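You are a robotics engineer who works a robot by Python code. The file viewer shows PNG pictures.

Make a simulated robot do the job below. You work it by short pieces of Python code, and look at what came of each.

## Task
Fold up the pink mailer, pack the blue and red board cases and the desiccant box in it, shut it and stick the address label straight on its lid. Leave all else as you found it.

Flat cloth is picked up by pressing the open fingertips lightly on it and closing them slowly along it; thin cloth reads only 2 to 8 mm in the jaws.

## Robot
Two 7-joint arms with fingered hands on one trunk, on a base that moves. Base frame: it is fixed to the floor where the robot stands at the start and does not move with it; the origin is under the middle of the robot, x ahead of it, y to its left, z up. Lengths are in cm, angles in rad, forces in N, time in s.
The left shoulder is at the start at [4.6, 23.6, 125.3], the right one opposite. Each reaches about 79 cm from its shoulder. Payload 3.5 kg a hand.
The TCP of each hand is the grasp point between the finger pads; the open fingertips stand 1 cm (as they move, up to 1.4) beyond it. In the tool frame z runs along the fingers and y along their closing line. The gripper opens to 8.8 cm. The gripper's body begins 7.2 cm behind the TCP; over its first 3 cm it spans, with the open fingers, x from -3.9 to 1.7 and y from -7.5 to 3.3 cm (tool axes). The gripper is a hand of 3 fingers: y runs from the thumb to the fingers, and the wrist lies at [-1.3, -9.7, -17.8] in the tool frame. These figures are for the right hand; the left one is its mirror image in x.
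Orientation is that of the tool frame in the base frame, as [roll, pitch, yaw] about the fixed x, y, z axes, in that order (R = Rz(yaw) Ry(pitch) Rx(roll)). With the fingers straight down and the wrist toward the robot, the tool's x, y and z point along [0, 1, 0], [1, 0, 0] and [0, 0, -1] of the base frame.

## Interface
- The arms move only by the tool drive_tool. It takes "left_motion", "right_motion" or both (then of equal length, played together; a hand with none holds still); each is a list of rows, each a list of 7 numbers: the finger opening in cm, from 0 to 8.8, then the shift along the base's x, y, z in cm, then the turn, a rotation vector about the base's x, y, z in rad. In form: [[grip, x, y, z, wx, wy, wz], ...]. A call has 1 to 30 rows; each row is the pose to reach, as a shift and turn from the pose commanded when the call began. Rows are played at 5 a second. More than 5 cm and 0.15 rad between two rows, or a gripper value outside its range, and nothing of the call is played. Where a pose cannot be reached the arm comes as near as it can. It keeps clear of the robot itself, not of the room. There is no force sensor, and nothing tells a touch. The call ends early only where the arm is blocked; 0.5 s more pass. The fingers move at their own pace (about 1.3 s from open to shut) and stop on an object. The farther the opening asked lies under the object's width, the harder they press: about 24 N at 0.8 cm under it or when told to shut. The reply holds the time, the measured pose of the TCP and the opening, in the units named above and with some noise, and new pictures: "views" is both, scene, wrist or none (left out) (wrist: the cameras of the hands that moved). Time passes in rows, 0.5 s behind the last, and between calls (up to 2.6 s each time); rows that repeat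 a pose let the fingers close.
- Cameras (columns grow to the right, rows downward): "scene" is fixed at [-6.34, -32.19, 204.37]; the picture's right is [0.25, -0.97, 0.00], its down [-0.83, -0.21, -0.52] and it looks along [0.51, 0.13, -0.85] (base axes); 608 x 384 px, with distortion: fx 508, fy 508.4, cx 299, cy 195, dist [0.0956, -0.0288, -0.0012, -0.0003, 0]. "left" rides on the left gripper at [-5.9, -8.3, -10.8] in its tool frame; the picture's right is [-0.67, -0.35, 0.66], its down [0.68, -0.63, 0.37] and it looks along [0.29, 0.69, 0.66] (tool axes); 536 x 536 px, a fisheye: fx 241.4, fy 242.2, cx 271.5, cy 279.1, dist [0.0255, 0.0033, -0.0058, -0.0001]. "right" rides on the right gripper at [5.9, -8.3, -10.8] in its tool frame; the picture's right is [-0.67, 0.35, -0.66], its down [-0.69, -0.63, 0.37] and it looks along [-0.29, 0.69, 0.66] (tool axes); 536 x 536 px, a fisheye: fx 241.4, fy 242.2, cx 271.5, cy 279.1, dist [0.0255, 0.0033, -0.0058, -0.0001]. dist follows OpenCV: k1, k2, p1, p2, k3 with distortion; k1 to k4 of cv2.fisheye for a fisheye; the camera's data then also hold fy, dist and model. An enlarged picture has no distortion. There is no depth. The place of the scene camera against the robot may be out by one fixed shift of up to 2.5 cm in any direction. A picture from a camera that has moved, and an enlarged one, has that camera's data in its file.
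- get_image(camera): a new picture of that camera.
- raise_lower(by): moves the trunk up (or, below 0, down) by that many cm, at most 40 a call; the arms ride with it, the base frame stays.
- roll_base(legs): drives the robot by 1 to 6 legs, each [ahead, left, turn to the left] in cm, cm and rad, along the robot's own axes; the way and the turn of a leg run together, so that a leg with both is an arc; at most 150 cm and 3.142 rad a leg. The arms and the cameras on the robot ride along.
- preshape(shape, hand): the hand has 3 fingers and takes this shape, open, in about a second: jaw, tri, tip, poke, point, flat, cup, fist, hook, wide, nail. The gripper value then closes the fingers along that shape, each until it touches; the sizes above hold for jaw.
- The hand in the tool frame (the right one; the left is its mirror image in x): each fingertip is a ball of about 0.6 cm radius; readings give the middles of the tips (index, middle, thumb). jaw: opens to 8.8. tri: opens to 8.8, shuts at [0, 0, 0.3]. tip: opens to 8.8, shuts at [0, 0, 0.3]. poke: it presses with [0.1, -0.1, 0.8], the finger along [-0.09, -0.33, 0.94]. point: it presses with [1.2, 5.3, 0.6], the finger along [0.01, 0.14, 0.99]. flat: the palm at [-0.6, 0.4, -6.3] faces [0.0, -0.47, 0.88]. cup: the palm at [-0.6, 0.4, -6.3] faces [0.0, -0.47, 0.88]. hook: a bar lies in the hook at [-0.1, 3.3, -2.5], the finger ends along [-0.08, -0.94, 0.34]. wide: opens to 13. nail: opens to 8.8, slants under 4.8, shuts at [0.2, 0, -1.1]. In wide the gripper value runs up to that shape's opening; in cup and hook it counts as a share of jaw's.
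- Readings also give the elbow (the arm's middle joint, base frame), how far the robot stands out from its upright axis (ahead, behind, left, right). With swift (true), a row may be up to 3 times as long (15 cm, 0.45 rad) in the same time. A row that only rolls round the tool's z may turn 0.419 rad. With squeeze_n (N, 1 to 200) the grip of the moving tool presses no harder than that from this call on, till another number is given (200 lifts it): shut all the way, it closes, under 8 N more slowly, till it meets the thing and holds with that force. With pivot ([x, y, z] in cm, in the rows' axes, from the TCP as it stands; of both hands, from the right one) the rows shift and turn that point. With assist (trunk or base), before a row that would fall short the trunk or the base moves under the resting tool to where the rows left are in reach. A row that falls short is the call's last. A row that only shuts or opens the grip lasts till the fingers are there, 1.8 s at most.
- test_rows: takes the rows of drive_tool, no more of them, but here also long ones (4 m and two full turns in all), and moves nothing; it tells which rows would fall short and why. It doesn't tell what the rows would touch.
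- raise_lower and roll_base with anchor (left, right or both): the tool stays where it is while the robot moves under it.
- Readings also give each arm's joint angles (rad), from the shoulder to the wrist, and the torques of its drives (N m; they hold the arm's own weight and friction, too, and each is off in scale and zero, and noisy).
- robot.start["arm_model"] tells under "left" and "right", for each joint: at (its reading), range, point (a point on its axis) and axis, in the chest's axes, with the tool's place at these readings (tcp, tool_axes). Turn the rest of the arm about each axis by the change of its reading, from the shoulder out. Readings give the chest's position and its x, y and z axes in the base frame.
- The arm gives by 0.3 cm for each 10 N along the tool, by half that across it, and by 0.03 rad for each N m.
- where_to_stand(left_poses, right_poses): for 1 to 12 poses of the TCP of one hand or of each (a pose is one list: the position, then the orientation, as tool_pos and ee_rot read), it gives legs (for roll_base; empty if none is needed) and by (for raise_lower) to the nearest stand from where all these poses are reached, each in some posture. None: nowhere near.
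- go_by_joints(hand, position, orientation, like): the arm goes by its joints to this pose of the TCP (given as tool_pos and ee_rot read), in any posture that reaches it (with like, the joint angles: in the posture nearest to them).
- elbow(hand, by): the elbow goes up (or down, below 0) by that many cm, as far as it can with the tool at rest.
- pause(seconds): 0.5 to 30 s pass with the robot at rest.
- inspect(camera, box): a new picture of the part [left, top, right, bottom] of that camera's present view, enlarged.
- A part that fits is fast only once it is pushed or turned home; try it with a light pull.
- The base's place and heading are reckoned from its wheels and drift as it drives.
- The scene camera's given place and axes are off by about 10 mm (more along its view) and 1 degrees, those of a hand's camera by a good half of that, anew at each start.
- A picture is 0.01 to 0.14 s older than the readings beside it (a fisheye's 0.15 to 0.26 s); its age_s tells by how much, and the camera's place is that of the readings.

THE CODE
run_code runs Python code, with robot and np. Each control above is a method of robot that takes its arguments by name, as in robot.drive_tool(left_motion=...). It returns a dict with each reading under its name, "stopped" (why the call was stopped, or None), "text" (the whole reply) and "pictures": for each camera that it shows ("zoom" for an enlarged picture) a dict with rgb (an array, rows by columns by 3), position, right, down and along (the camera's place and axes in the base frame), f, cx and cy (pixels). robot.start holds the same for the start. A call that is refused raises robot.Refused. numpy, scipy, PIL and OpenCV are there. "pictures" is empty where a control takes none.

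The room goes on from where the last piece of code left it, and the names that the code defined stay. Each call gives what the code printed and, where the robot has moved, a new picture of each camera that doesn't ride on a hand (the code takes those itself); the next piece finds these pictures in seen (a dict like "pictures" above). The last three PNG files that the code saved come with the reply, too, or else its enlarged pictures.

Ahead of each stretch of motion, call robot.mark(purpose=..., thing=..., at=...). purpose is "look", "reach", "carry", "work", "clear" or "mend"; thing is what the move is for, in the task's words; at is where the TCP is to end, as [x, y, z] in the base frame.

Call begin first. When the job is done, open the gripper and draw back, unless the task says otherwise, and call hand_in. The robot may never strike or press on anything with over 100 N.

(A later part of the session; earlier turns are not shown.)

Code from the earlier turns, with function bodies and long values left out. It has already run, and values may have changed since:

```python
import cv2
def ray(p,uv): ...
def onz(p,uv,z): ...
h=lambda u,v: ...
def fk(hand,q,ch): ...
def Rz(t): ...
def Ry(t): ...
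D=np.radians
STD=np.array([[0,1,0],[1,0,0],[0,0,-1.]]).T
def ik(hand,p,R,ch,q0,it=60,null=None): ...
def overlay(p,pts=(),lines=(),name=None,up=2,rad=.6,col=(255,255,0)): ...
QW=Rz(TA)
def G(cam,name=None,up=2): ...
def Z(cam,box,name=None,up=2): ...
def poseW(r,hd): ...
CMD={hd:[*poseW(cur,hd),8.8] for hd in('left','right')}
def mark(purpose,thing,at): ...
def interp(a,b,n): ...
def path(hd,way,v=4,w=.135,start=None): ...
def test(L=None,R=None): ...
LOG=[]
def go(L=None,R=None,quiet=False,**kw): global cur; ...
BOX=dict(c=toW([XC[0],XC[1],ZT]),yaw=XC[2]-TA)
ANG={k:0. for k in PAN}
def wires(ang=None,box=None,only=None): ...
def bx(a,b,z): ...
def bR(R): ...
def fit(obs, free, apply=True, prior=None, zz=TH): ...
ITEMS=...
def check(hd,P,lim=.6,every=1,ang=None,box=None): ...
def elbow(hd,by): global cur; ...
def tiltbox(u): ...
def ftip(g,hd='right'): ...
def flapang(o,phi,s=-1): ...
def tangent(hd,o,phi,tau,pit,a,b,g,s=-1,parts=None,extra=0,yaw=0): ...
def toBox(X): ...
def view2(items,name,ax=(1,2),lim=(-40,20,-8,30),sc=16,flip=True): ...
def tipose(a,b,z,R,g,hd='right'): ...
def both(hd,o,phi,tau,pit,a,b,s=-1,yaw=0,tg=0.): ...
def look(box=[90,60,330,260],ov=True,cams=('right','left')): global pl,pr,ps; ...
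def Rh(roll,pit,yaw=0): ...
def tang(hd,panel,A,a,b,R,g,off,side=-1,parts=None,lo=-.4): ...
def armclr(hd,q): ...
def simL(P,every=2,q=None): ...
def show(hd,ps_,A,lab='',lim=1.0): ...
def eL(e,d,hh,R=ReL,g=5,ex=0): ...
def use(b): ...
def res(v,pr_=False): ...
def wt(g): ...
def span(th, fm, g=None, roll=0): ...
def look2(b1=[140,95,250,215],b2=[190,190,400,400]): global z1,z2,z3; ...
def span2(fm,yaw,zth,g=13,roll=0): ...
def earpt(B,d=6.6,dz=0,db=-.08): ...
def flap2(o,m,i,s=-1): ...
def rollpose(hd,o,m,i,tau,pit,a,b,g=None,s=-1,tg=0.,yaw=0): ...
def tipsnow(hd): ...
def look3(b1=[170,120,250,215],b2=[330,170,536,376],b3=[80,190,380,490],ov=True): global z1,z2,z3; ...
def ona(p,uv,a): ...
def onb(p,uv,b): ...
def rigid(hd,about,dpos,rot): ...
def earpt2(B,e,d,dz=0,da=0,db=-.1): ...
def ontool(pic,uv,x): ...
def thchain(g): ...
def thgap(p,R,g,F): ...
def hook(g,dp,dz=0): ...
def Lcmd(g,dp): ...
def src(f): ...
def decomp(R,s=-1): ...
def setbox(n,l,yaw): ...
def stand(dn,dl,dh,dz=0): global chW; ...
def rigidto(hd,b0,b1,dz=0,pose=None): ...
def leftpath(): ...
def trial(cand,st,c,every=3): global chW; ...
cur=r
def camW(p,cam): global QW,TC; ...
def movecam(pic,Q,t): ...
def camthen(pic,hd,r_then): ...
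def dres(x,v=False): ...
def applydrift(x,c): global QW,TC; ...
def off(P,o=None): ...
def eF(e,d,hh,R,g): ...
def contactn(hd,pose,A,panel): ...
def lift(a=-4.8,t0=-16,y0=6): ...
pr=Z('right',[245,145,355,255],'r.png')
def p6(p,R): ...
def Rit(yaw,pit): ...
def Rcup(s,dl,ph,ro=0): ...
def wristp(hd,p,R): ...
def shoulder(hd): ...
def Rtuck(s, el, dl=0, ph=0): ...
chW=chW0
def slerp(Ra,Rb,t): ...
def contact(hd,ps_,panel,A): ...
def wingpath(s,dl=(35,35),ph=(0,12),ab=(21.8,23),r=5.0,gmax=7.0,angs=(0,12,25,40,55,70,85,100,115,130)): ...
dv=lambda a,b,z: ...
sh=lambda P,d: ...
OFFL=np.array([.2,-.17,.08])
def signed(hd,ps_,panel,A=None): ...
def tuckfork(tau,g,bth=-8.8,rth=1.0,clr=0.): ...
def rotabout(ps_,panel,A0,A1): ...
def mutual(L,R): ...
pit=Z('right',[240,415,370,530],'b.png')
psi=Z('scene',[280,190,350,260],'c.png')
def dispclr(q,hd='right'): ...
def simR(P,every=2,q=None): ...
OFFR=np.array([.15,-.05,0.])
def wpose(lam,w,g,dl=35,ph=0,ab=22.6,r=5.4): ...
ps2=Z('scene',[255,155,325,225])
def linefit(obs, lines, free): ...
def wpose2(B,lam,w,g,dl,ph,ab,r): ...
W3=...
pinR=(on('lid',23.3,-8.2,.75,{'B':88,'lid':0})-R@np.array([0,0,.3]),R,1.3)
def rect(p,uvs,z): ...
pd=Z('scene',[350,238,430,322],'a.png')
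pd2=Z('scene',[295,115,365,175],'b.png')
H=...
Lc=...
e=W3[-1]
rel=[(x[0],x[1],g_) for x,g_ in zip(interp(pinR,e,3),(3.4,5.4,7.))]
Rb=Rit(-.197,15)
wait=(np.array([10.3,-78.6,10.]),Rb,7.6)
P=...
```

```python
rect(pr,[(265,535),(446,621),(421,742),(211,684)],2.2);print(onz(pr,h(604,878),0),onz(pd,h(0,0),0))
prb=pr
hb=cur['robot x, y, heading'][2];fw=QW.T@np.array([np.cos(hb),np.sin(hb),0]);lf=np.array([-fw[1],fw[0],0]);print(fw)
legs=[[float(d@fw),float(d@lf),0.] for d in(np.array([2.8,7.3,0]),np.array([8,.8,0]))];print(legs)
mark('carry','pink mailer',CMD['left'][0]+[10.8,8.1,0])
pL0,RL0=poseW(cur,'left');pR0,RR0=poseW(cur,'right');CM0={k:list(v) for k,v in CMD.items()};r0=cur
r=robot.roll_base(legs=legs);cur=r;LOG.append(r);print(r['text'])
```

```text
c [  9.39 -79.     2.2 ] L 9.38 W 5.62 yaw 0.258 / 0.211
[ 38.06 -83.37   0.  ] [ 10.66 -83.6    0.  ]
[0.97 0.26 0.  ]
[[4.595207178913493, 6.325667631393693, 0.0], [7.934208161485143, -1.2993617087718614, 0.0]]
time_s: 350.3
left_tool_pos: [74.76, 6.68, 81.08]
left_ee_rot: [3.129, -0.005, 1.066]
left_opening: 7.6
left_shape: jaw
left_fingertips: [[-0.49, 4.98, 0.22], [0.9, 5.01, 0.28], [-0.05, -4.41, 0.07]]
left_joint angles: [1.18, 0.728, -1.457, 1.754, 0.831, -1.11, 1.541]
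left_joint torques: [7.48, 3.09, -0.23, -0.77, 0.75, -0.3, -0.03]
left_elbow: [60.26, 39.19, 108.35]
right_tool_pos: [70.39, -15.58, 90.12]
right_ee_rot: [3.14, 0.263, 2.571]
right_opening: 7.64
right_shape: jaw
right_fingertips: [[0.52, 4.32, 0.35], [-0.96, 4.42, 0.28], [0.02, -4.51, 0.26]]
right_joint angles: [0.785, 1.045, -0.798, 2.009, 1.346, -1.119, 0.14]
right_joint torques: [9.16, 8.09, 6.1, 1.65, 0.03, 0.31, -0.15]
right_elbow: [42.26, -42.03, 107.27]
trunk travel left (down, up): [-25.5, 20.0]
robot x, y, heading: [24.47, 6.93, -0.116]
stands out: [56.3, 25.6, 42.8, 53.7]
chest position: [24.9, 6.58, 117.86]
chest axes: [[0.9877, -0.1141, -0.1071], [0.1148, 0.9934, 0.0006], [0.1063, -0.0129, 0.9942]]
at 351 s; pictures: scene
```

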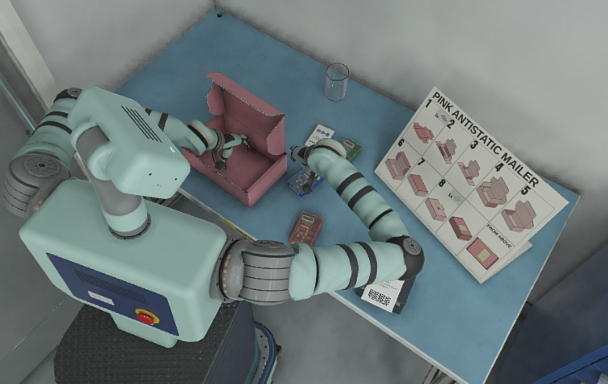

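```python
pL1,RL1=poseW(cur,'left');pR1,RR1=poseW(cur,'right');print(pL1-pL0,pR1-pR0)
BOX['c']=BOX['c']+(pL1-pL0)*[1,1,0]
pr=G('right');pl=G('left');ps=Z('scene',[160,60,380,240])
def itemlines(names=None):
    out=[]
    for n,(a,b,y,L_,W_,H_) in ITEMS.items():
        if names and n not in names: continue
        C=np.array([(-1,1),(1,1),(1,-1),(-1,-1),(-1,1)])*[L_/2,W_/2];out.append(np.c_[C,np.full(5,H_)]@Rz(y).T+[a,b,0])
    return out
overlay(pr,lines=itemlines(),name='r.png');overlay(ps,pts=list(tipsnow('right'))+list(tipsnow('left')),lines=wires(),name='s.png');overlay(pl,lines=wires(),name='l.png')
```

```text
[10.69  8.24  0.02] [10.8   8.06  0.05]
at 351 s; pictures: scene, r.png, s.png, l.png
```

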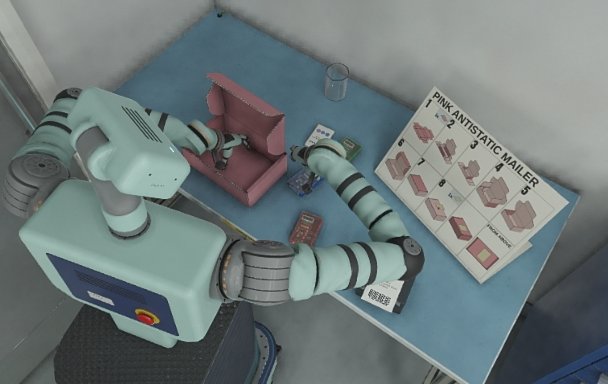

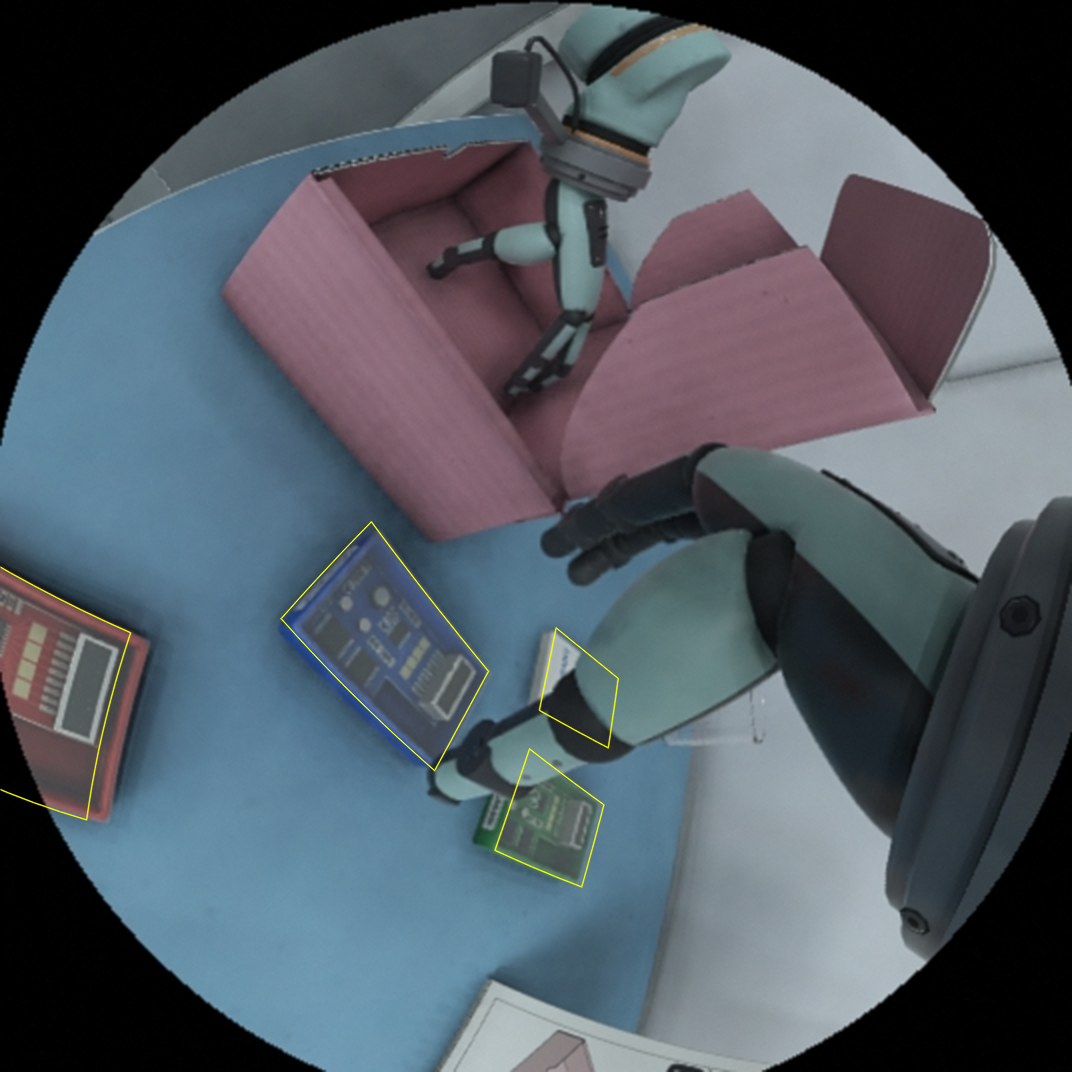

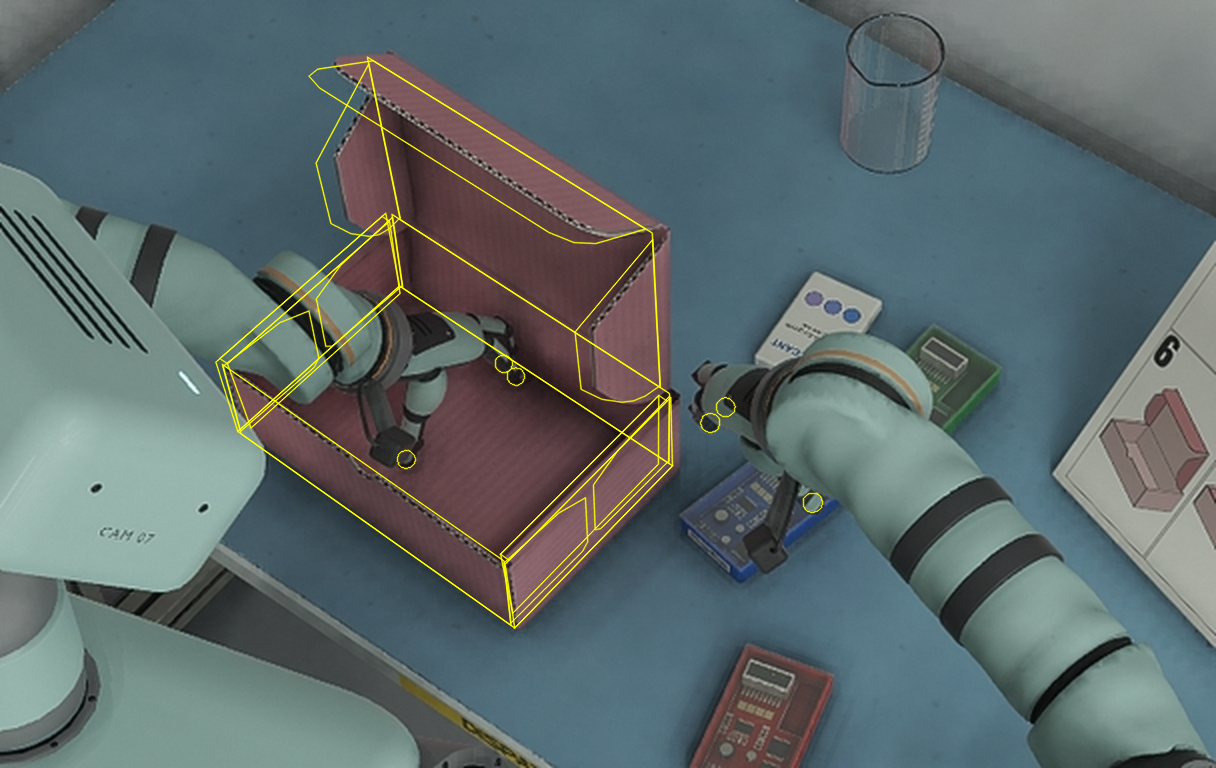

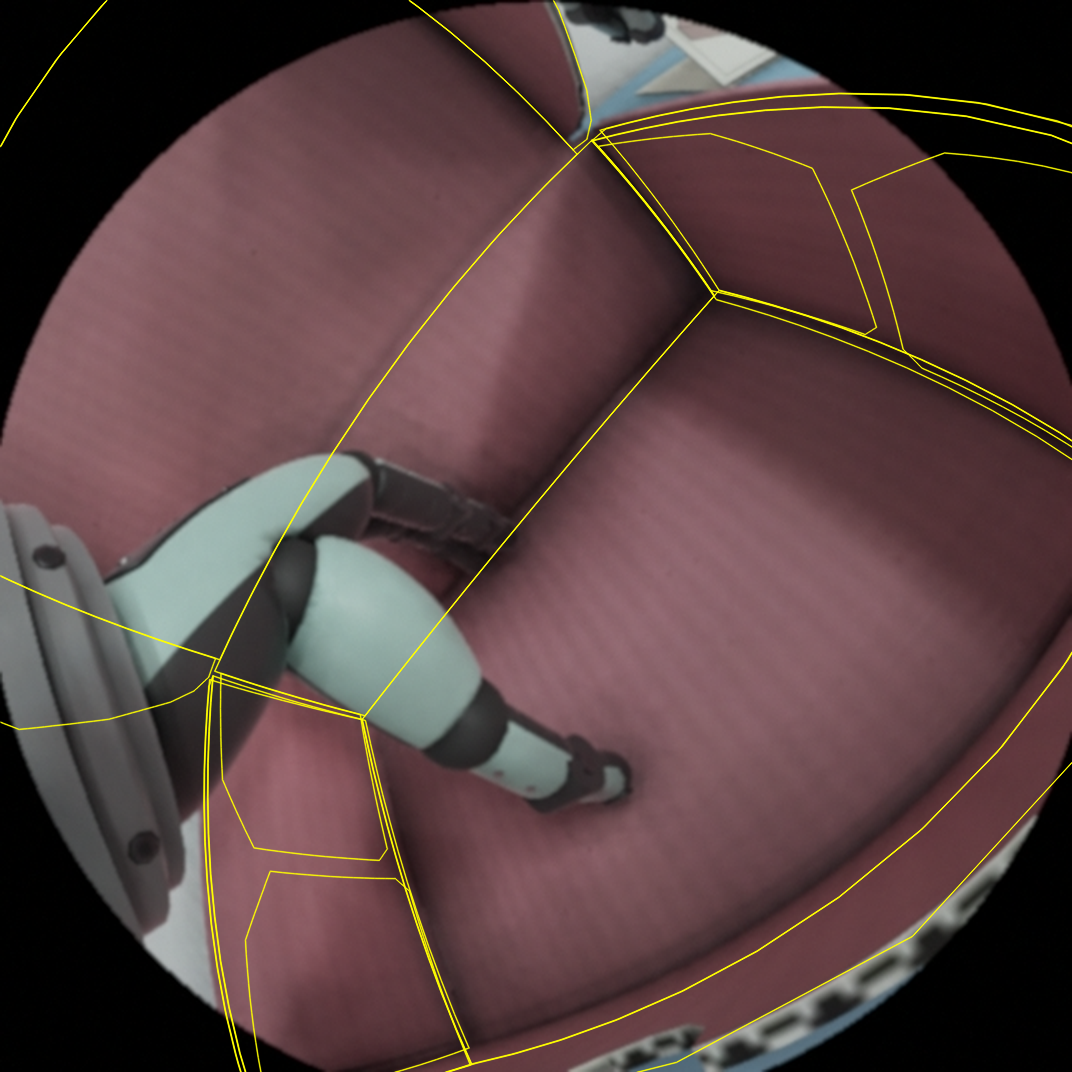

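```python
CMD['left'][0]=CM0['left'][0]+(pL1-pL0)*[1,1,0];CMD['right'][0]=CM0['right'][0]+(pR1-pR0)*[1,1,0]
obs=[(ps,(388,53),'lid',31.5,11.35,.1),(ps,(334,163),'wL',28.55,18.2),(ps,(668,229),'lid',31.5,-11.3,.1),(ps,(592,328),'wR',28.55,-18.15,.1),(ps,(597,390),'wR',22.75,-18.15,.1),
     (pr,(934,408),'lid',31.5,-11.3,.1),(pr,(808,247),'wR',28.55,-18.15,.1),(pr,(749,190),'wL',28.55,18.2),(pr,(312,173),'F',-15.9,-12.4,.1),(pr,(527,141),'F',-15.9,12.0,.1),(pr,(222,292),'base',-8.17,-12.7,0),(pr,(438,541),'base',8.17,-12.7,0),
     (ps,(516,629),'base',-8.17,-12.7,0),(ps,(679,468),'base',8.17,-12.7,0),(ps,(503,566),'F',-15.9,-12.4,.1),(ps,(595,232),'tuck',38.7,-9),(pr,(853,176),'tuck',38.2,10.2)]
fit(obs,['B','lid','F','tuck','wL','wR','n','l','yaw'])
p,R,g=CMD['left'];print(toBox(p))
for tgt,Rt in ((bx(-2,19,13),bR(Rz(D(-8))@STD)),(bx(3,19.5,12),bR(Rz(D(0))@STD)),(bx(3,19.5,12),bR(Rz(D(20))@Ry(D(-20))@STD)),(bx(6,19.5,6),bR(Rz(D(15))@Ry(D(-25))@STD))):
    P=path('left',[(bx(0,1.2,4),R,6),(bx(-2,2,11),R,3),(bx(-3.5,13,13),slerp(R,Rt,.5),1),(tgt,Rt,1)]);print(toBox(tgt));simL(P,4)
```

```text
{'B': 86.7, 'lid': 3.1, 'F': 89.0, 'tuck': 49.8, 'wL': 102.8, 'wR': 91.0, 'n': 15.4, 'l': -49.5, 'yaw': -3.6}
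res [0.09 0.58 0.2  0.12 0.2  0.4  0.28 0.07 0.14 0.05 0.19 0.46 0.3  0.2  0.21 1.79 0.31]
[1.02 1.72 0.37]
[-2. 19. 13.]
  3 [ 1.31  1.02 -1.39  2.06  1.11 -1.2   1.49] err 0.0 elb [-12. -18.  36.] wr [  4. -41.  29.] handle 6.3 post 9.8 maxl -18.0
  7 [ 1.29  1.3  -1.39  1.89  1.36 -0.81  0.84] err 0.0 elb [-19. -14.  39.] wr [  5. -27.  31.] handle 2.6 post 9.5 maxl -14.1
[ 3.  19.5 12. ]
  3 [ 1.31  1.02 -1.38  2.07  1.11 -1.22  1.53] err 0.0 elb [-12. -18.  36.] wr [  4. -41.  29.] handle 6.4 post 9.9 maxl -18.1
  7 [ 1.3   1.18 -1.38  1.83  1.26 -0.93  1.1 ] err 0.0 elb [-16. -16.  38.] wr [  8. -30.  30.] handle 2.7 post 9.4 maxl -15.5
  8 [ 1.31  1.15 -1.38  1.69  1.32 -0.88  0.97] err 0.0 elb [-15. -16.  38.] wr [ 10. -28.  30.] handle 3.3 post 9.2 maxl -16.0
[ 3.  19.5 12. ]
  3 [ 1.29  1.01 -1.38  2.11  1.01 -1.29  1.66] err 0.0 elb [-12. -18.  35.] wr [  3. -42.  29.] handle 6.3 post 9.9 maxl -18.1
  7 [ 1.14  1.16 -1.31  2.02  0.68 -1.21  1.83] err 0.0 elb [-17. -15.  35.] wr [  3. -34.  27.] handle 2.7 post 10.3 maxl -15.2
  8 [ 1.12  1.13 -1.3   1.93  0.6  -1.2   1.88] err 0.0 elb [-16. -16.  34.] wr [  5. -33.  25.] handle 2.9 post 10.2 maxl -15.6
[ 6.  19.5  6. ]
  3 [ 1.28  1.02 -1.38  2.11  0.99 -1.27  1.65] err 0.0 elb [-12. -18.  35.] wr [  2. -42.  29.] handle 6.1 post 9.8 maxl -17.9
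  7 [ 1.06  1.12 -1.31  1.98  0.5  -1.08  1.77] err 0.0 elb [-17. -15.  32.] wr [  3. -34.  23.] handle 3.1 post 10.7 maxl -15.4
  9 [ 0.99  0.99 -1.28  1.71  0.25 -0.97  1.85] err 0.0 elb [-16. -17.  29.] wr [  6. -32.  18.] handle 4.6 post 11.2 maxl -17.4
at 351 s; pictures: none, as the robot has not moved
```

```python
ANG.update(tuck=56,lid=1.5)
def lowered(hd,q,pose,dz):
    q=np.array(q,float);z0=fk(hd,q,chW())[2][3][2];out=[]
    for k in range(400):
        pp,RR,P,A=fk(hd,q,chW());J=np.r_[np.cross(A,pp-P).T,20*A.T];n=np.linalg.svd(J)[2][-1]
        e=sum(n[i]*np.cross(A[i],P[3]-P[i]) for i in range(3));n=n*np.sign(e[2]*dz)
        q=ik(hd,pose[0],pose[1],chW(),q+n*.01,it=5)[0]
        if abs(fk(hd,q,chW())[2][3][2]-z0)>=abs(dz): break
    return q
pose=poseW(cur,'left')
for dz in (-8,-12,-15):
    q=lowered('left',cur['left_joint angles'],pose,dz);print(dz,q,fk('left',q,chW())[2][3].round(),armclr('left',q))
    for tgt,Rt in ((bx(3,20,9),bR(Rz(D(0))@Ry(D(-25))@STD)),(bx(5,19,12),bR(Rz(D(-25))@Ry(D(-25))@STD))):
        P=path('left',[(bx(.5,1.2,4),R,6),(bx(-.5,2,10.5),R,3),(bx(-2,13,12),slerp(R,Rt,.6),1),(tgt,Rt,1)]);print(toBox(tgt));simL(P,3,q)
```

```text
-8 [ 0.87  0.61 -1.04  1.73  0.83 -1.31  1.24] [-13. -25.  21.] handle 12.6 post 16.8 maxl -25.0
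[ 3. 20.  9.]
  2 [ 0.97  0.73 -0.95  1.97  1.1  -1.58  1.37] err 0.0 elb [-12. -22.  25.] wr [  6. -45.  28.] handle 10.2 post 14.0 maxl -22.3
  5 [ 0.7   1.05 -0.78  2.11  0.81 -1.14  1.19] err 0.0 elb [-22. -16.  26.] wr [  0. -34.  27.] handle 6.2 post 13.7 maxl -15.7
  8 [ 0.62  1.01 -0.74  1.81  0.55 -0.69  1.01] err 0.0 elb [-23. -16.  24.] wr [  3. -27.  21.] handle 6.2 post 12.6 maxl -16.3
[ 5. 19. 12.]
  2 [ 0.97  0.73 -0.95  1.97  1.1  -1.58  1.37] err 0.0 elb [-12. -22.  25.] wr [  6. -45.  28.] handle 10.2 post 14.0 maxl -22.3
  5 [ 0.72  1.12 -0.78  2.01  1.06 -0.83  0.7 ] err 0.0 elb [-23. -15.  28.] wr [  2. -30.  27.] handle 5.4 post 12.5 maxl -14.7
  8 [ 0.86  1.1  -0.92  1.57  1.8  -0.42 -0.35] err 0.0 elb [-20. -15.  29.] wr [  8. -22.  24.] handle 3.5 post 8.9 maxl -15.2
-12 [ 0.72  0.5  -0.83  1.72  0.79 -1.41  1.08] [-15. -28.  17.] handle 14.8 post 19.9 maxl -27.6
[ 3. 20.  9.]
  2 [ 0.79  0.57 -0.72  1.96  1.07 -1.76  1.23] err 0.0 elb [-14. -26.  19.] wr [  6. -45.  28.] handle 12.9 post 17.5 maxl -25.5
  5 [ 0.53  0.85 -0.51  2.1   0.87 -1.29  0.97] err 0.0 elb [-23. -19.  20.] wr [  0. -34.  27.] handle 9.3 post 16.4 maxl -18.9
  8 [ 0.49  0.84 -0.48  1.8   0.69 -0.79  0.7 ] err 0.0 elb [-24. -19.  19.] wr [  3. -27.  21.] handle 8.6 post 14.5 maxl -19.2
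[ 5. 19. 12.]
  2 [ 0.79  0.57 -0.72  1.96  1.07 -1.76  1.23] err 0.0 elb [-14. -26.  19.] wr [  6. -45.  28.] handle 12.9 post 17.5 maxl -25.5
  5 [ 0.53  0.92 -0.48  2.    1.15 -1.06  0.54] err 0.0 elb [-24. -18.  22.] wr [  2. -30.  27.] handle 8.0 post 14.6 maxl -17.6
  8 [ 0.65  0.89 -0.49  1.56  1.63 -0.75 -0.27] err 0.0 elb [-21. -18.  23.] wr [  8. -22.  24.] handle 5.8 post 10.9 maxl -18.0
-15 [ 0.61  0.37 -0.66  1.71  0.73 -1.49  0.93] [-17. -31.  14.] handle 18.0 post 23.5 maxl -30.8
[ 3. 20.  9.]
  2 [ 0.67  0.39 -0.53  1.95  1.01 -1.9   1.09] err 0.0 elb [-15. -30.  15.] wr [  6. -45.  28.] handle 17.1 post 22.1 maxl -29.9
  5 [ 0.43  0.64 -0.32  2.09  0.89 -1.43  0.79] err 0.0 elb [-24. -23.  15.] wr [  0. -34.  27.] handle 12.9 post 19.4 maxl -23.2
  8 [ 0.41  0.66 -0.28  1.79  0.77 -0.91  0.47] err 0.0 elb [-24. -23.  15.] wr [  3. -27.  21.] handle 11.4 post 16.6 maxl -22.9
[ 5. 19. 12.]
  2 [ 0.67  0.39 -0.53  1.95  1.01 -1.9   1.09] err 0.0 elb [-15. -30.  15.] wr [  6. -45.  28.] handle 17.1 post 22.1 maxl -29.9
  5 [ 0.44  0.71 -0.27  2.    1.18 -1.28  0.42] err 0.0 elb [-24. -22.  17.] wr [  2. -30.  27.] handle 11.1 post 17.1 maxl -21.7
  8 [ 0.57  0.69 -0.22  1.56  1.54 -1.02 -0.27] err 0.0 elb [-20. -22.  18.] wr [  8. -22.  24.] handle 9.0 post 13.1 maxl -21.7
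at 351 s; pictures: none, as the robot has not moved
```

```python
mark('clear','pink mailer',CMD['left'][0])
elbow('left',-16)
p,R,g=CMD['left'];Rt=bR(Ry(D(-25))@STD)
PLa=path('left',[(bx(.3,1.4,3.5),R,7,1.6),(bx(-.5,2.5,10.8),slerp(R,Rt,.35),4,3.)],w=.145)
PLb=path('left',[(bx(-2.3,12,12),slerp(R,Rt,.8),1.5,3.5),(bx(-1,18,11.5),Rt,.5,3.),(bx(2,20,10),Rt,.5,2.5)],w=.145,start=PLa[-1])
check('left',PLa+PLb,.8);simL(PLa+PLb,2)
def grasp(nm,pit,z,g,sh_=0):
    a,b,y,*_=ITEMS[nm];R=Rit(y,pit);return (np.array([a+sh_*np.cos(y),b+sh_*np.sin(y),z])-R@np.array([-.1,0,.3]),R,g)
GB=grasp('blue',15,1.08,7.3)
PRa=path('right',[(GB[0]+[-.2,-.1,4.5],GB[1],7.3,2.2),(GB[0],GB[1],7.3,1.2)]);check('right',PRa,1.2);simR(PRa,3)
```

```text
t 352.8 None
  left W [ 16.86 -48.25   1.17] err [ 0.36 -0.37  0.8 ] [ 0.1 -1.1  0.1] open 8.46 elb [-17. -31.  13.] 
     q [0.581, 0.354, -0.628, 1.742, 0.724, -1.506, 0.906] tq [9.16, 1.51, 2.45, 2.54, -0.24, -0.16, 0.01]
  right W [ 21.12 -70.52  10.16] err [ 0.16 -0.03  0.16] [0.1 0.  0.2] open 7.64 elb [   5. -105.   27.] 
     q [0.785, 1.047, -0.798, 2.012, 1.346, -1.119, 0.141] tq [8.67, 8.11, 6.02, 1.65, -0.01, 0.32, -0.14]
   left 0 base/index 0.3 table/index 0.5
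  1 [ 0.58  0.36 -0.61  1.78  0.77 -1.58  0.93] err 0.0 elb [-17. -31.  13.] wr [  7. -46.  20.] handle 18.3 post 23.9 maxl -31.0
  3 [ 0.58  0.38 -0.58  1.9   0.8  -1.66  0.98] err 0.0 elb [-17. -30.  13.] wr [  5. -45.  23.] handle 17.8 post 23.4 maxl -30.5
  5 [ 0.57  0.4  -0.52  2.05  0.81 -1.73  1.02] err 0.0 elb [-18. -30.  14.] wr [  3. -44.  27.] handle 16.9 post 22.7 maxl -29.6
  7 [ 0.44  0.57 -0.42  2.13  0.76 -1.47  0.89] err 0.0 elb [-23. -25.  14.] wr [  0. -38.  26.] handle 14.2 post 21.2 maxl -25.2
  9 [ 0.36  0.68 -0.32  2.11  0.74 -1.22  0.76] err 0.0 elb [-26. -23.  15.] wr [ -1. -33.  25.] handle 13.1 post 19.5 maxl -22.6
  11 [ 0.33  0.74 -0.28  2.02  0.75 -1.02  0.65] err 0.0 elb [-27. -21.  16.] wr [ -1. -29.  24.] handle 11.5 post 17.4 maxl -21.3
  13 [ 0.4   0.74 -0.31  1.86  0.77 -0.91  0.56] err 0.0 elb [-25. -21.  17.] wr [  2. -27.  22.] handle 10.4 post 15.8 maxl -21.3
   right 4  blue/index 0.9
   right 5  blue/index 0.6
   right 6  table/index 0.3 blue/thumb 0.6
  2 [ 0.75  0.95 -0.83  1.88  1.26 -1.04  0.05] err 0.0 elb [   4. -104.   25.] wr [ 17. -78.  23.] disp 16.9 table 23.3
  5 [ 0.71  0.9  -0.85  1.81  1.2  -0.98 -0.01] err 0.0 elb [   3. -103.   23.] wr [ 17. -78.  20.] disp 14.7 table 20.0
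  6 [ 0.69  0.89 -0.86  1.78  1.18 -0.96 -0.03] err 0.0 elb [   3. -103.   22.] wr [ 17. -78.  19.] disp 14.1 table 18.8
at 353 s; pictures: scene
```

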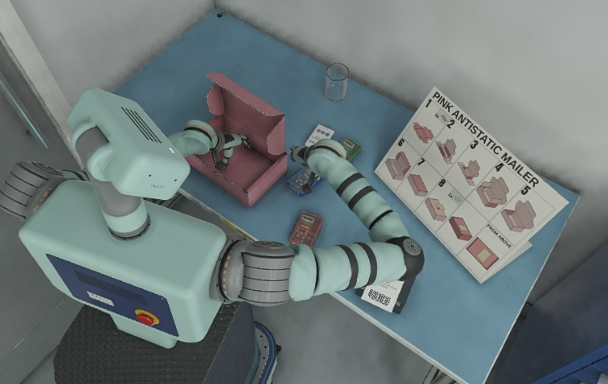

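```python
PLb=path('left',[(bx(-2.3,12,12),slerp(R,Rt,.8),1.5,3.5),(bx(-1,17.5,11.5),Rt,.5,3.),(bx(1,19,10.5),Rt,.5,2.5)],w=.145,start=PLa[-1])
check('left',PLb,1.2)
if test(L=off(PLa+PLb),R=off(PRa,OFFR)):
    mark('reach','blue board case',GB[0])
    go(L=off(PLa+PLb),R=off(PRa,OFFR))
    print(armclr('left',cur['left_joint angles']))
    pr=G('right');ps=Z('scene',[160,60,380,240]);overlay(pr,lines=itemlines(),name='r.png');overlay(ps,lines=wires(),name='s.png')
```

```text
left 1 wL/middle 0.9 
test 13 ['every row is in reach']
  msg ["left joints allow a turn about the tool's z of: [4.712, -1.396]", "right joints allow a turn about the tool's z of: [2.094, -4.189]"]
t 356.6
  left W [ 17.82 -30.53  11.27] err [ 0.44 -0.06  0.85] [ 0.1 -0.6  0.3] open 0.57 elb [-26. -21.  16.] 
     q [0.375, 0.728, -0.279, 1.939, 0.761, -0.977, 0.599] tq [8.95, 6.17, 3.74, 3.43, -0.1, 0.37, 0.05]
  right W [ 22.21 -69.39   1.41] err [0.03 0.07 0.07] [-0.   0.   0.1] open 7.46 elb [   3. -103.   22.] 
     q [0.696, 0.895, -0.862, 1.799, 1.182, -0.958, -0.021] tq [8.72, 8.11, 5.83, 2.52, 0.0, 0.33, -0.12]
handle 10.8 post 16.4 maxl -21.3
at 357 s; pictures: scene, r.png, s.png
```

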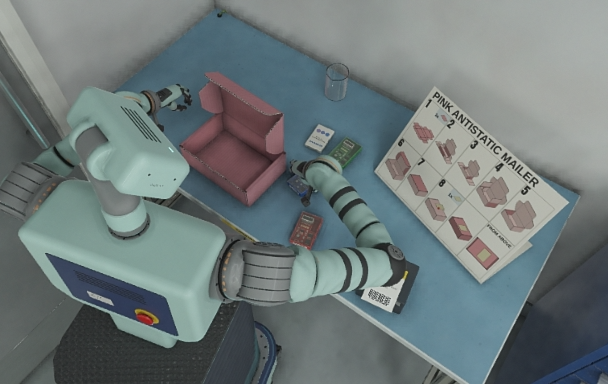

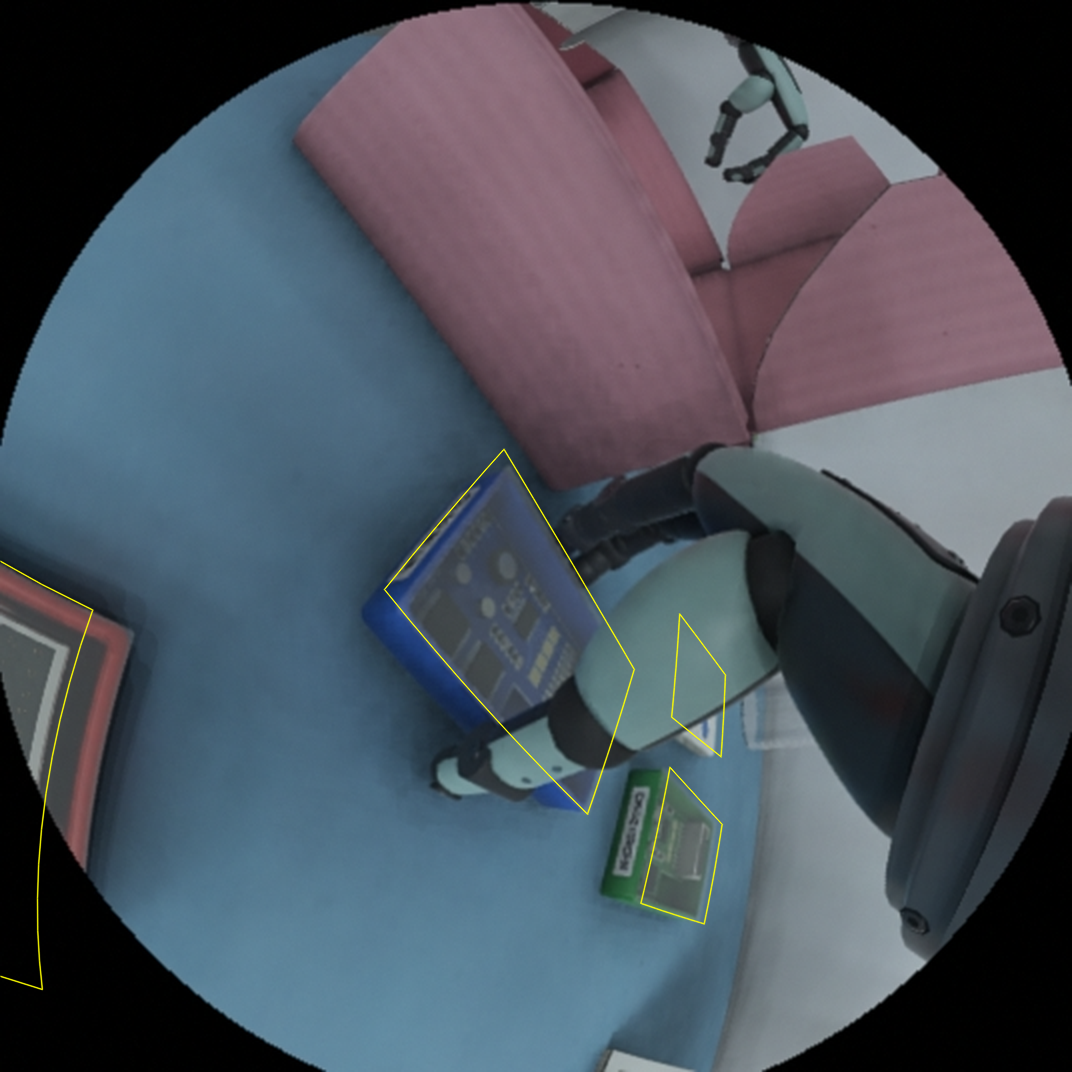

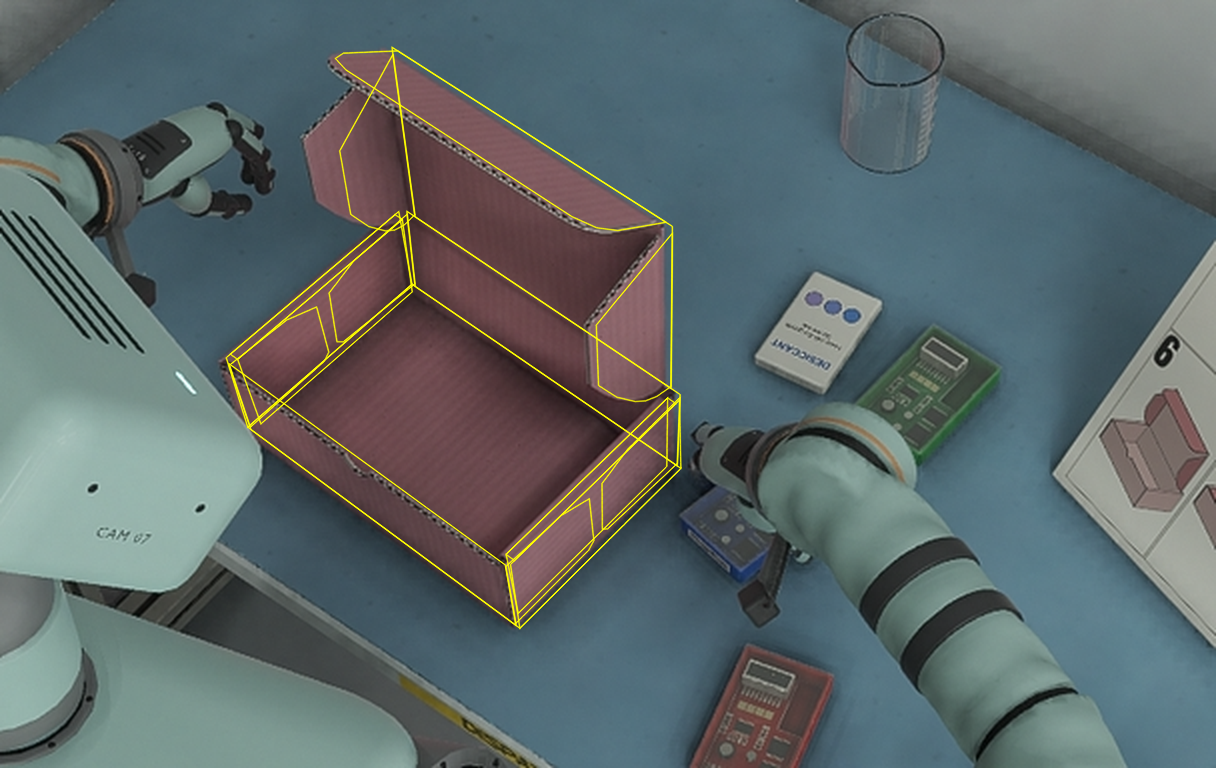

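```python
p_,R_=poseW(cur,'left');CMD['left'][0]=p_-OFFL;CMD['left'][1]=R_
pl=G('left')
obs=[(ps,(387,52),'lid',31.5,11.35,.1),(ps,(303,137),'wL',28.55,18.2),(ps,(316,202),'wL',22.75,18.2),(ps,(664,228),'lid',31.5,-11.3,.1),(ps,(586,325),'wR',28.55,-18.15,.1),(ps,(591,387),'wR',22.75,-18.15,.1),
     (pr,(889,184),'wR',28.55,-18.15,.1),(pr,(852,136),'wL',28.55,18.2),(pr,(293,140),'base',-8.17,-12.7,0),(pr,(556,490),'base',8.17,-12.7,0),
     (ps,(516,627),'base',-8.17,-12.7,0),(ps,(679,467),'base',8.17,-12.7,0),(ps,(502,565),'F',-15.9,-12.4,.1),(ps,(221,365),'F',-15.9,12.4,.1)]
fit(obs,['B','lid','wL','wR','n','l','yaw'])
overlay(pl,lines=wires(),name='l.png');overlay(ps,lines=wires(),name='s.png')
rect(pr,[(507,467),(634,672),(588,812),(397,598)],2.2)
```

```text
{'B': 83.4, 'lid': 7.9, 'wL': 80.7, 'wR': 94.4, 'n': 15.3, 'l': -49.3, 'yaw': -3.2}
res [0.25 0.07 0.32 0.22 0.07 0.36 5.21 0.37 0.31 0.31 0.15 0.11 0.12 0.21]
c [ 22.71 -69.65   2.2 ] L 9.11 W 5.57 yaw -0.187 / -0.211
at 357 s; pictures: l.png, s.png
```

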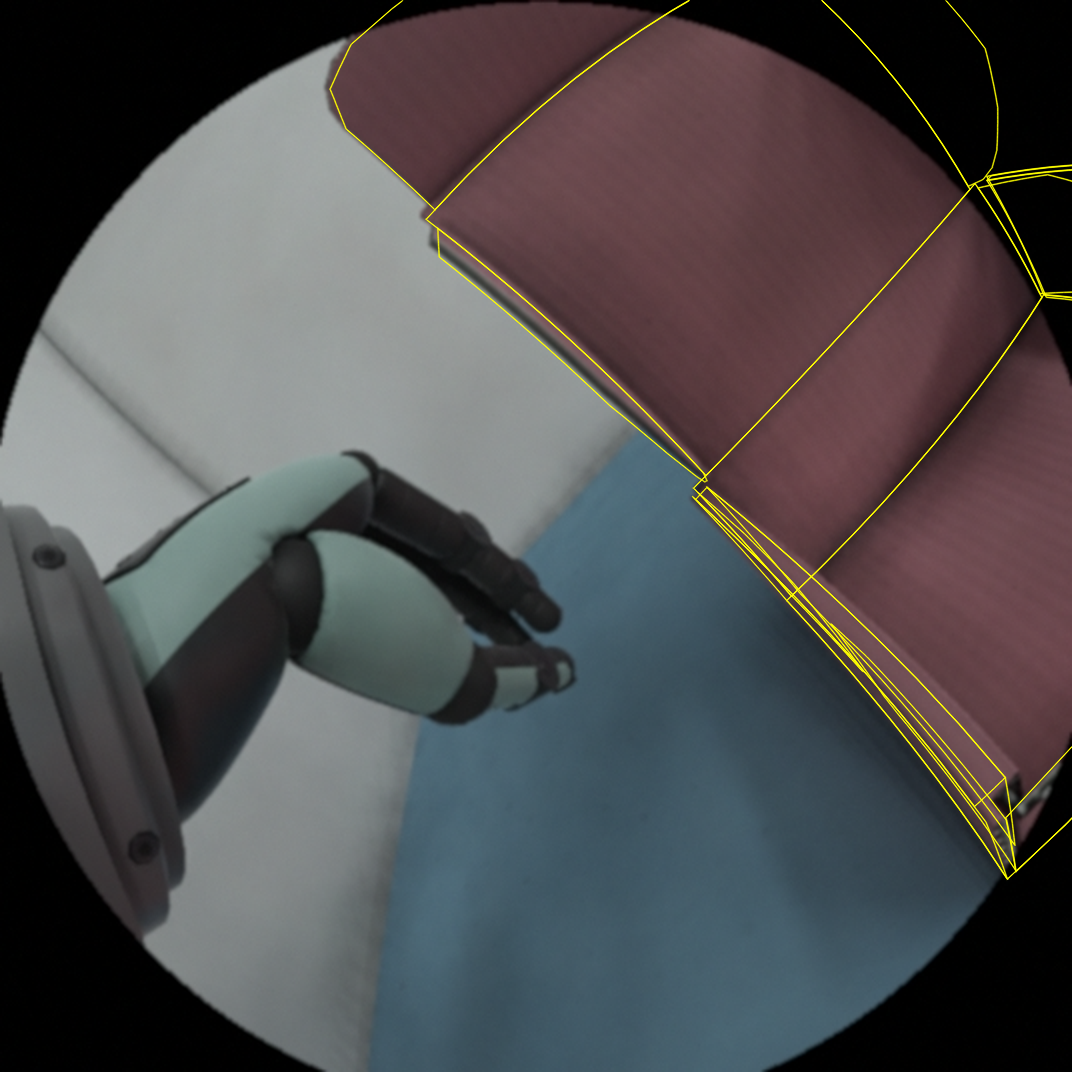

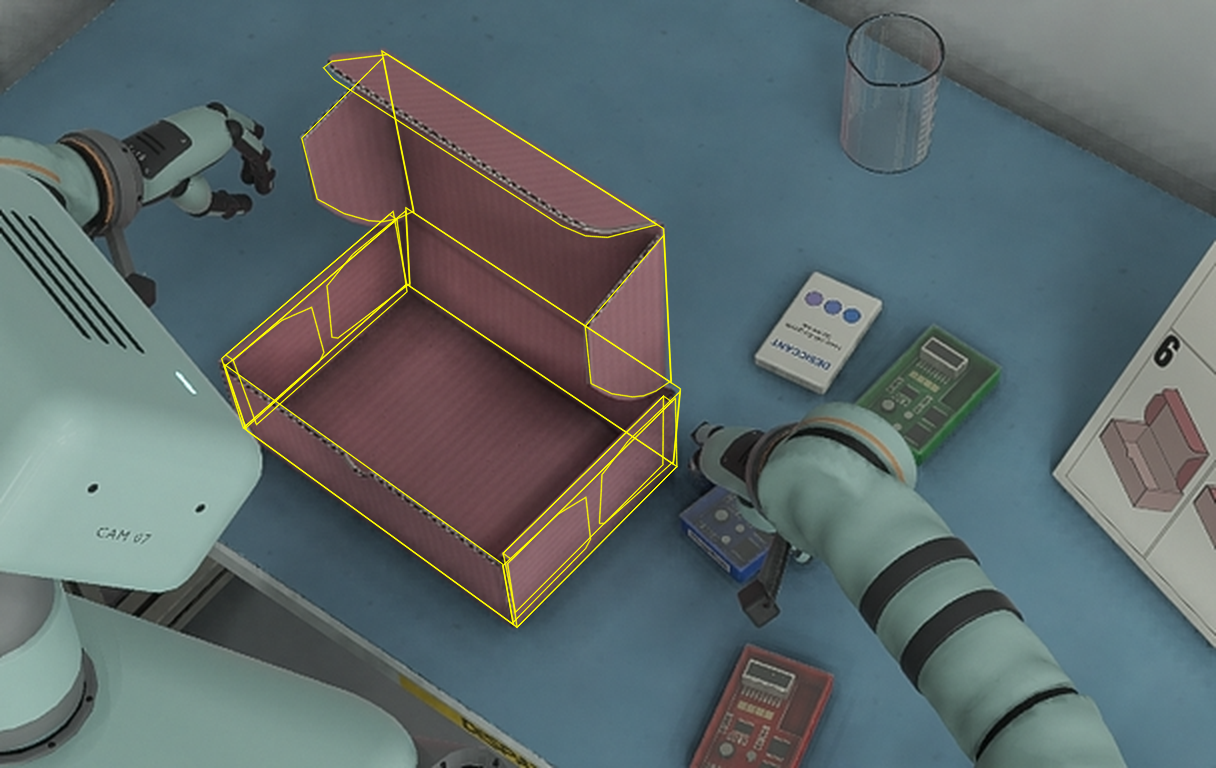

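```python
ANG.update(B=86,lid=3.5,tuck=55)
OFFR=np.array([.08,.03,.05])
def placepath(G_,a,b,zf,pit,g,via):
    Rp=Rit(BOX['yaw'],pit);o=-Rp@np.array([-.1,0,.3]);zc=10.8
    way=[(G_[0]+[0,0,2.5],G_[1],g,1.5)]+[(x,slerp(G_[1],Rp,t),g,4) for x,t in via]+[(bx(-2.8,(b-12)/2,zc+.2),Rp,g,4.2),(bx(-2.2,b-.8,zc-.6),Rp,g,3.2),(bx(a-.3,b,zf+4.3)+o,Rp,g,2.5),(bx(a,b,zf+1)+o,Rp,g,1.7),(bx(a,b,zf)+o,Rp,g,.55)]
    return path('right',way,w=.14,start=(G_[0],G_[1],g))
gb=4.8
PC=placepath(GB,-.2,5.6,1.08+.22,15,gb,[(bx(5,-19.5,8.5),.2),(bx(-1.5,-17.3,10.8),.6),(bx(-3,-12,11),1)])
del ITEMS['blue']
print(len(PC));check('right',[(x[0],x[1],5.9) for x in PC],1.0);simR(PC,4)
print(mutual([tuple(CMD['left'])],PC).min())
mark('reach','blue board case',GB[0])
go(R=off([(GB[0],GB[1],gb)]*1,OFFR),squeeze_n=15)
```

```text
20
   right 18 base/index 0.9 
   right 19 base/index 0.4 table/index 0.6
  3 [ 0.76  1.   -0.82  2.03  1.27 -1.11  0.16] err 0.0 elb [   4. -105.   26.] wr [ 14. -78.  26.] disp 18.4 table 25.8
  7 [ 0.88  0.81 -0.93  2.17  1.21 -1.35  0.44] err 0.0 elb [  6. -99.  24.] wr [  8. -71.  29.] disp 16.8 table 24.2
  11 [ 1.06  0.47 -1.01  1.83  1.15 -1.39  0.47] err 0.0 elb [  8. -87.  23.] wr [  9. -59.  28.] disp 19.0 table 23.4
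  15 [ 1.08  0.27 -1.05  1.47  1.05 -1.2   0.3 ] err 0.0 elb [  7. -82.  22.] wr [ 11. -53.  23.] disp 22.1 table 22.3
  19 [ 1.03  0.23 -1.08  1.37  0.98 -1.08  0.22] err 0.0 elb [  6. -81.  21.] wr [ 11. -53.  19.] disp 21.4 table 19.1
5.9
  msg ["right joints allow a turn about the tool's z of: [2.094, -4.189]"]
t 357.8
  left W [ 17.83 -30.52  11.27] err [ 0.21 -0.17  0.08] [0. 0. 0.] open 0.57 elb [-26. -21.  16.] 
     q [0.375, 0.728, -0.279, 1.939, 0.761, -0.977, 0.599] tq [9.19, 5.78, 3.73, 3.86, -0.08, 0.36, -0.01]
  right W [ 22.28 -69.52   1.32] err [0.04 0.02 0.03] [-0.   0.   0.1] open 5.72 elb [   3. -103.   23.] 
     q [0.693, 0.899, -0.862, 1.803, 1.182, -0.956, -0.021] tq [8.51, 8.66, 6.04, 2.61, 0.03, 0.4, -0.13]
at 358 s; pictures: scene
```

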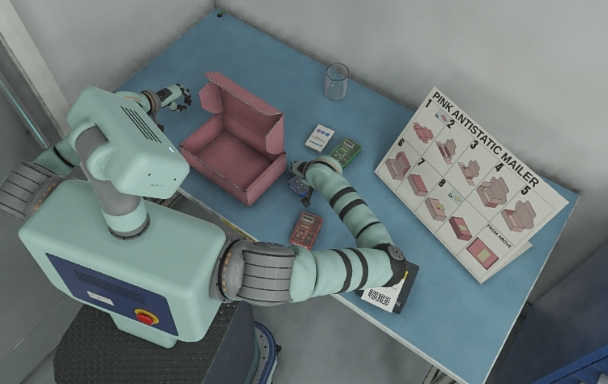

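```python
if test(R=off(PC,OFFR)):
    mark('carry','blue board case',PC[-1][0])
    go(R=off(PC,OFFR))
    pr=G('right');ps=Z('scene',[160,60,380,240]);pl=G('left');overlay(pr,lines=wires(),name='r.png');overlay(ps,lines=wires(),name='s.png');overlay(pl,name='l.png')
```

```text
test 20 ['every row is in reach']
  msg ["right joints allow a turn about the tool's z of: [1.222, -1.222]"]
t 362.7
  left W [ 17.78 -30.45  11.21] err [ 0.16 -0.09  0.02] [0. 0. 0.] open 0.57 elb [-26. -21.  16.] 
     q [0.375, 0.728, -0.279, 1.943, 0.761, -0.979, 0.6] tq [9.41, 5.63, 3.94, 3.94, -0.14, 0.38, 0.04]
  right W [ 15.2  -43.53   1.74] err [0.09 0.17 0.23] [ 0.  -0.1  0. ] open 5.3 elb [  6. -81.  21.] 
     q [1.04, 0.234, -1.089, 1.381, 0.979, -1.086, 0.243] tq [10.86, 0.95, 5.43, 3.0, -0.07, 0.32, -0.09]
at 363 s; pictures: scene, r.png, s.png, l.png
```

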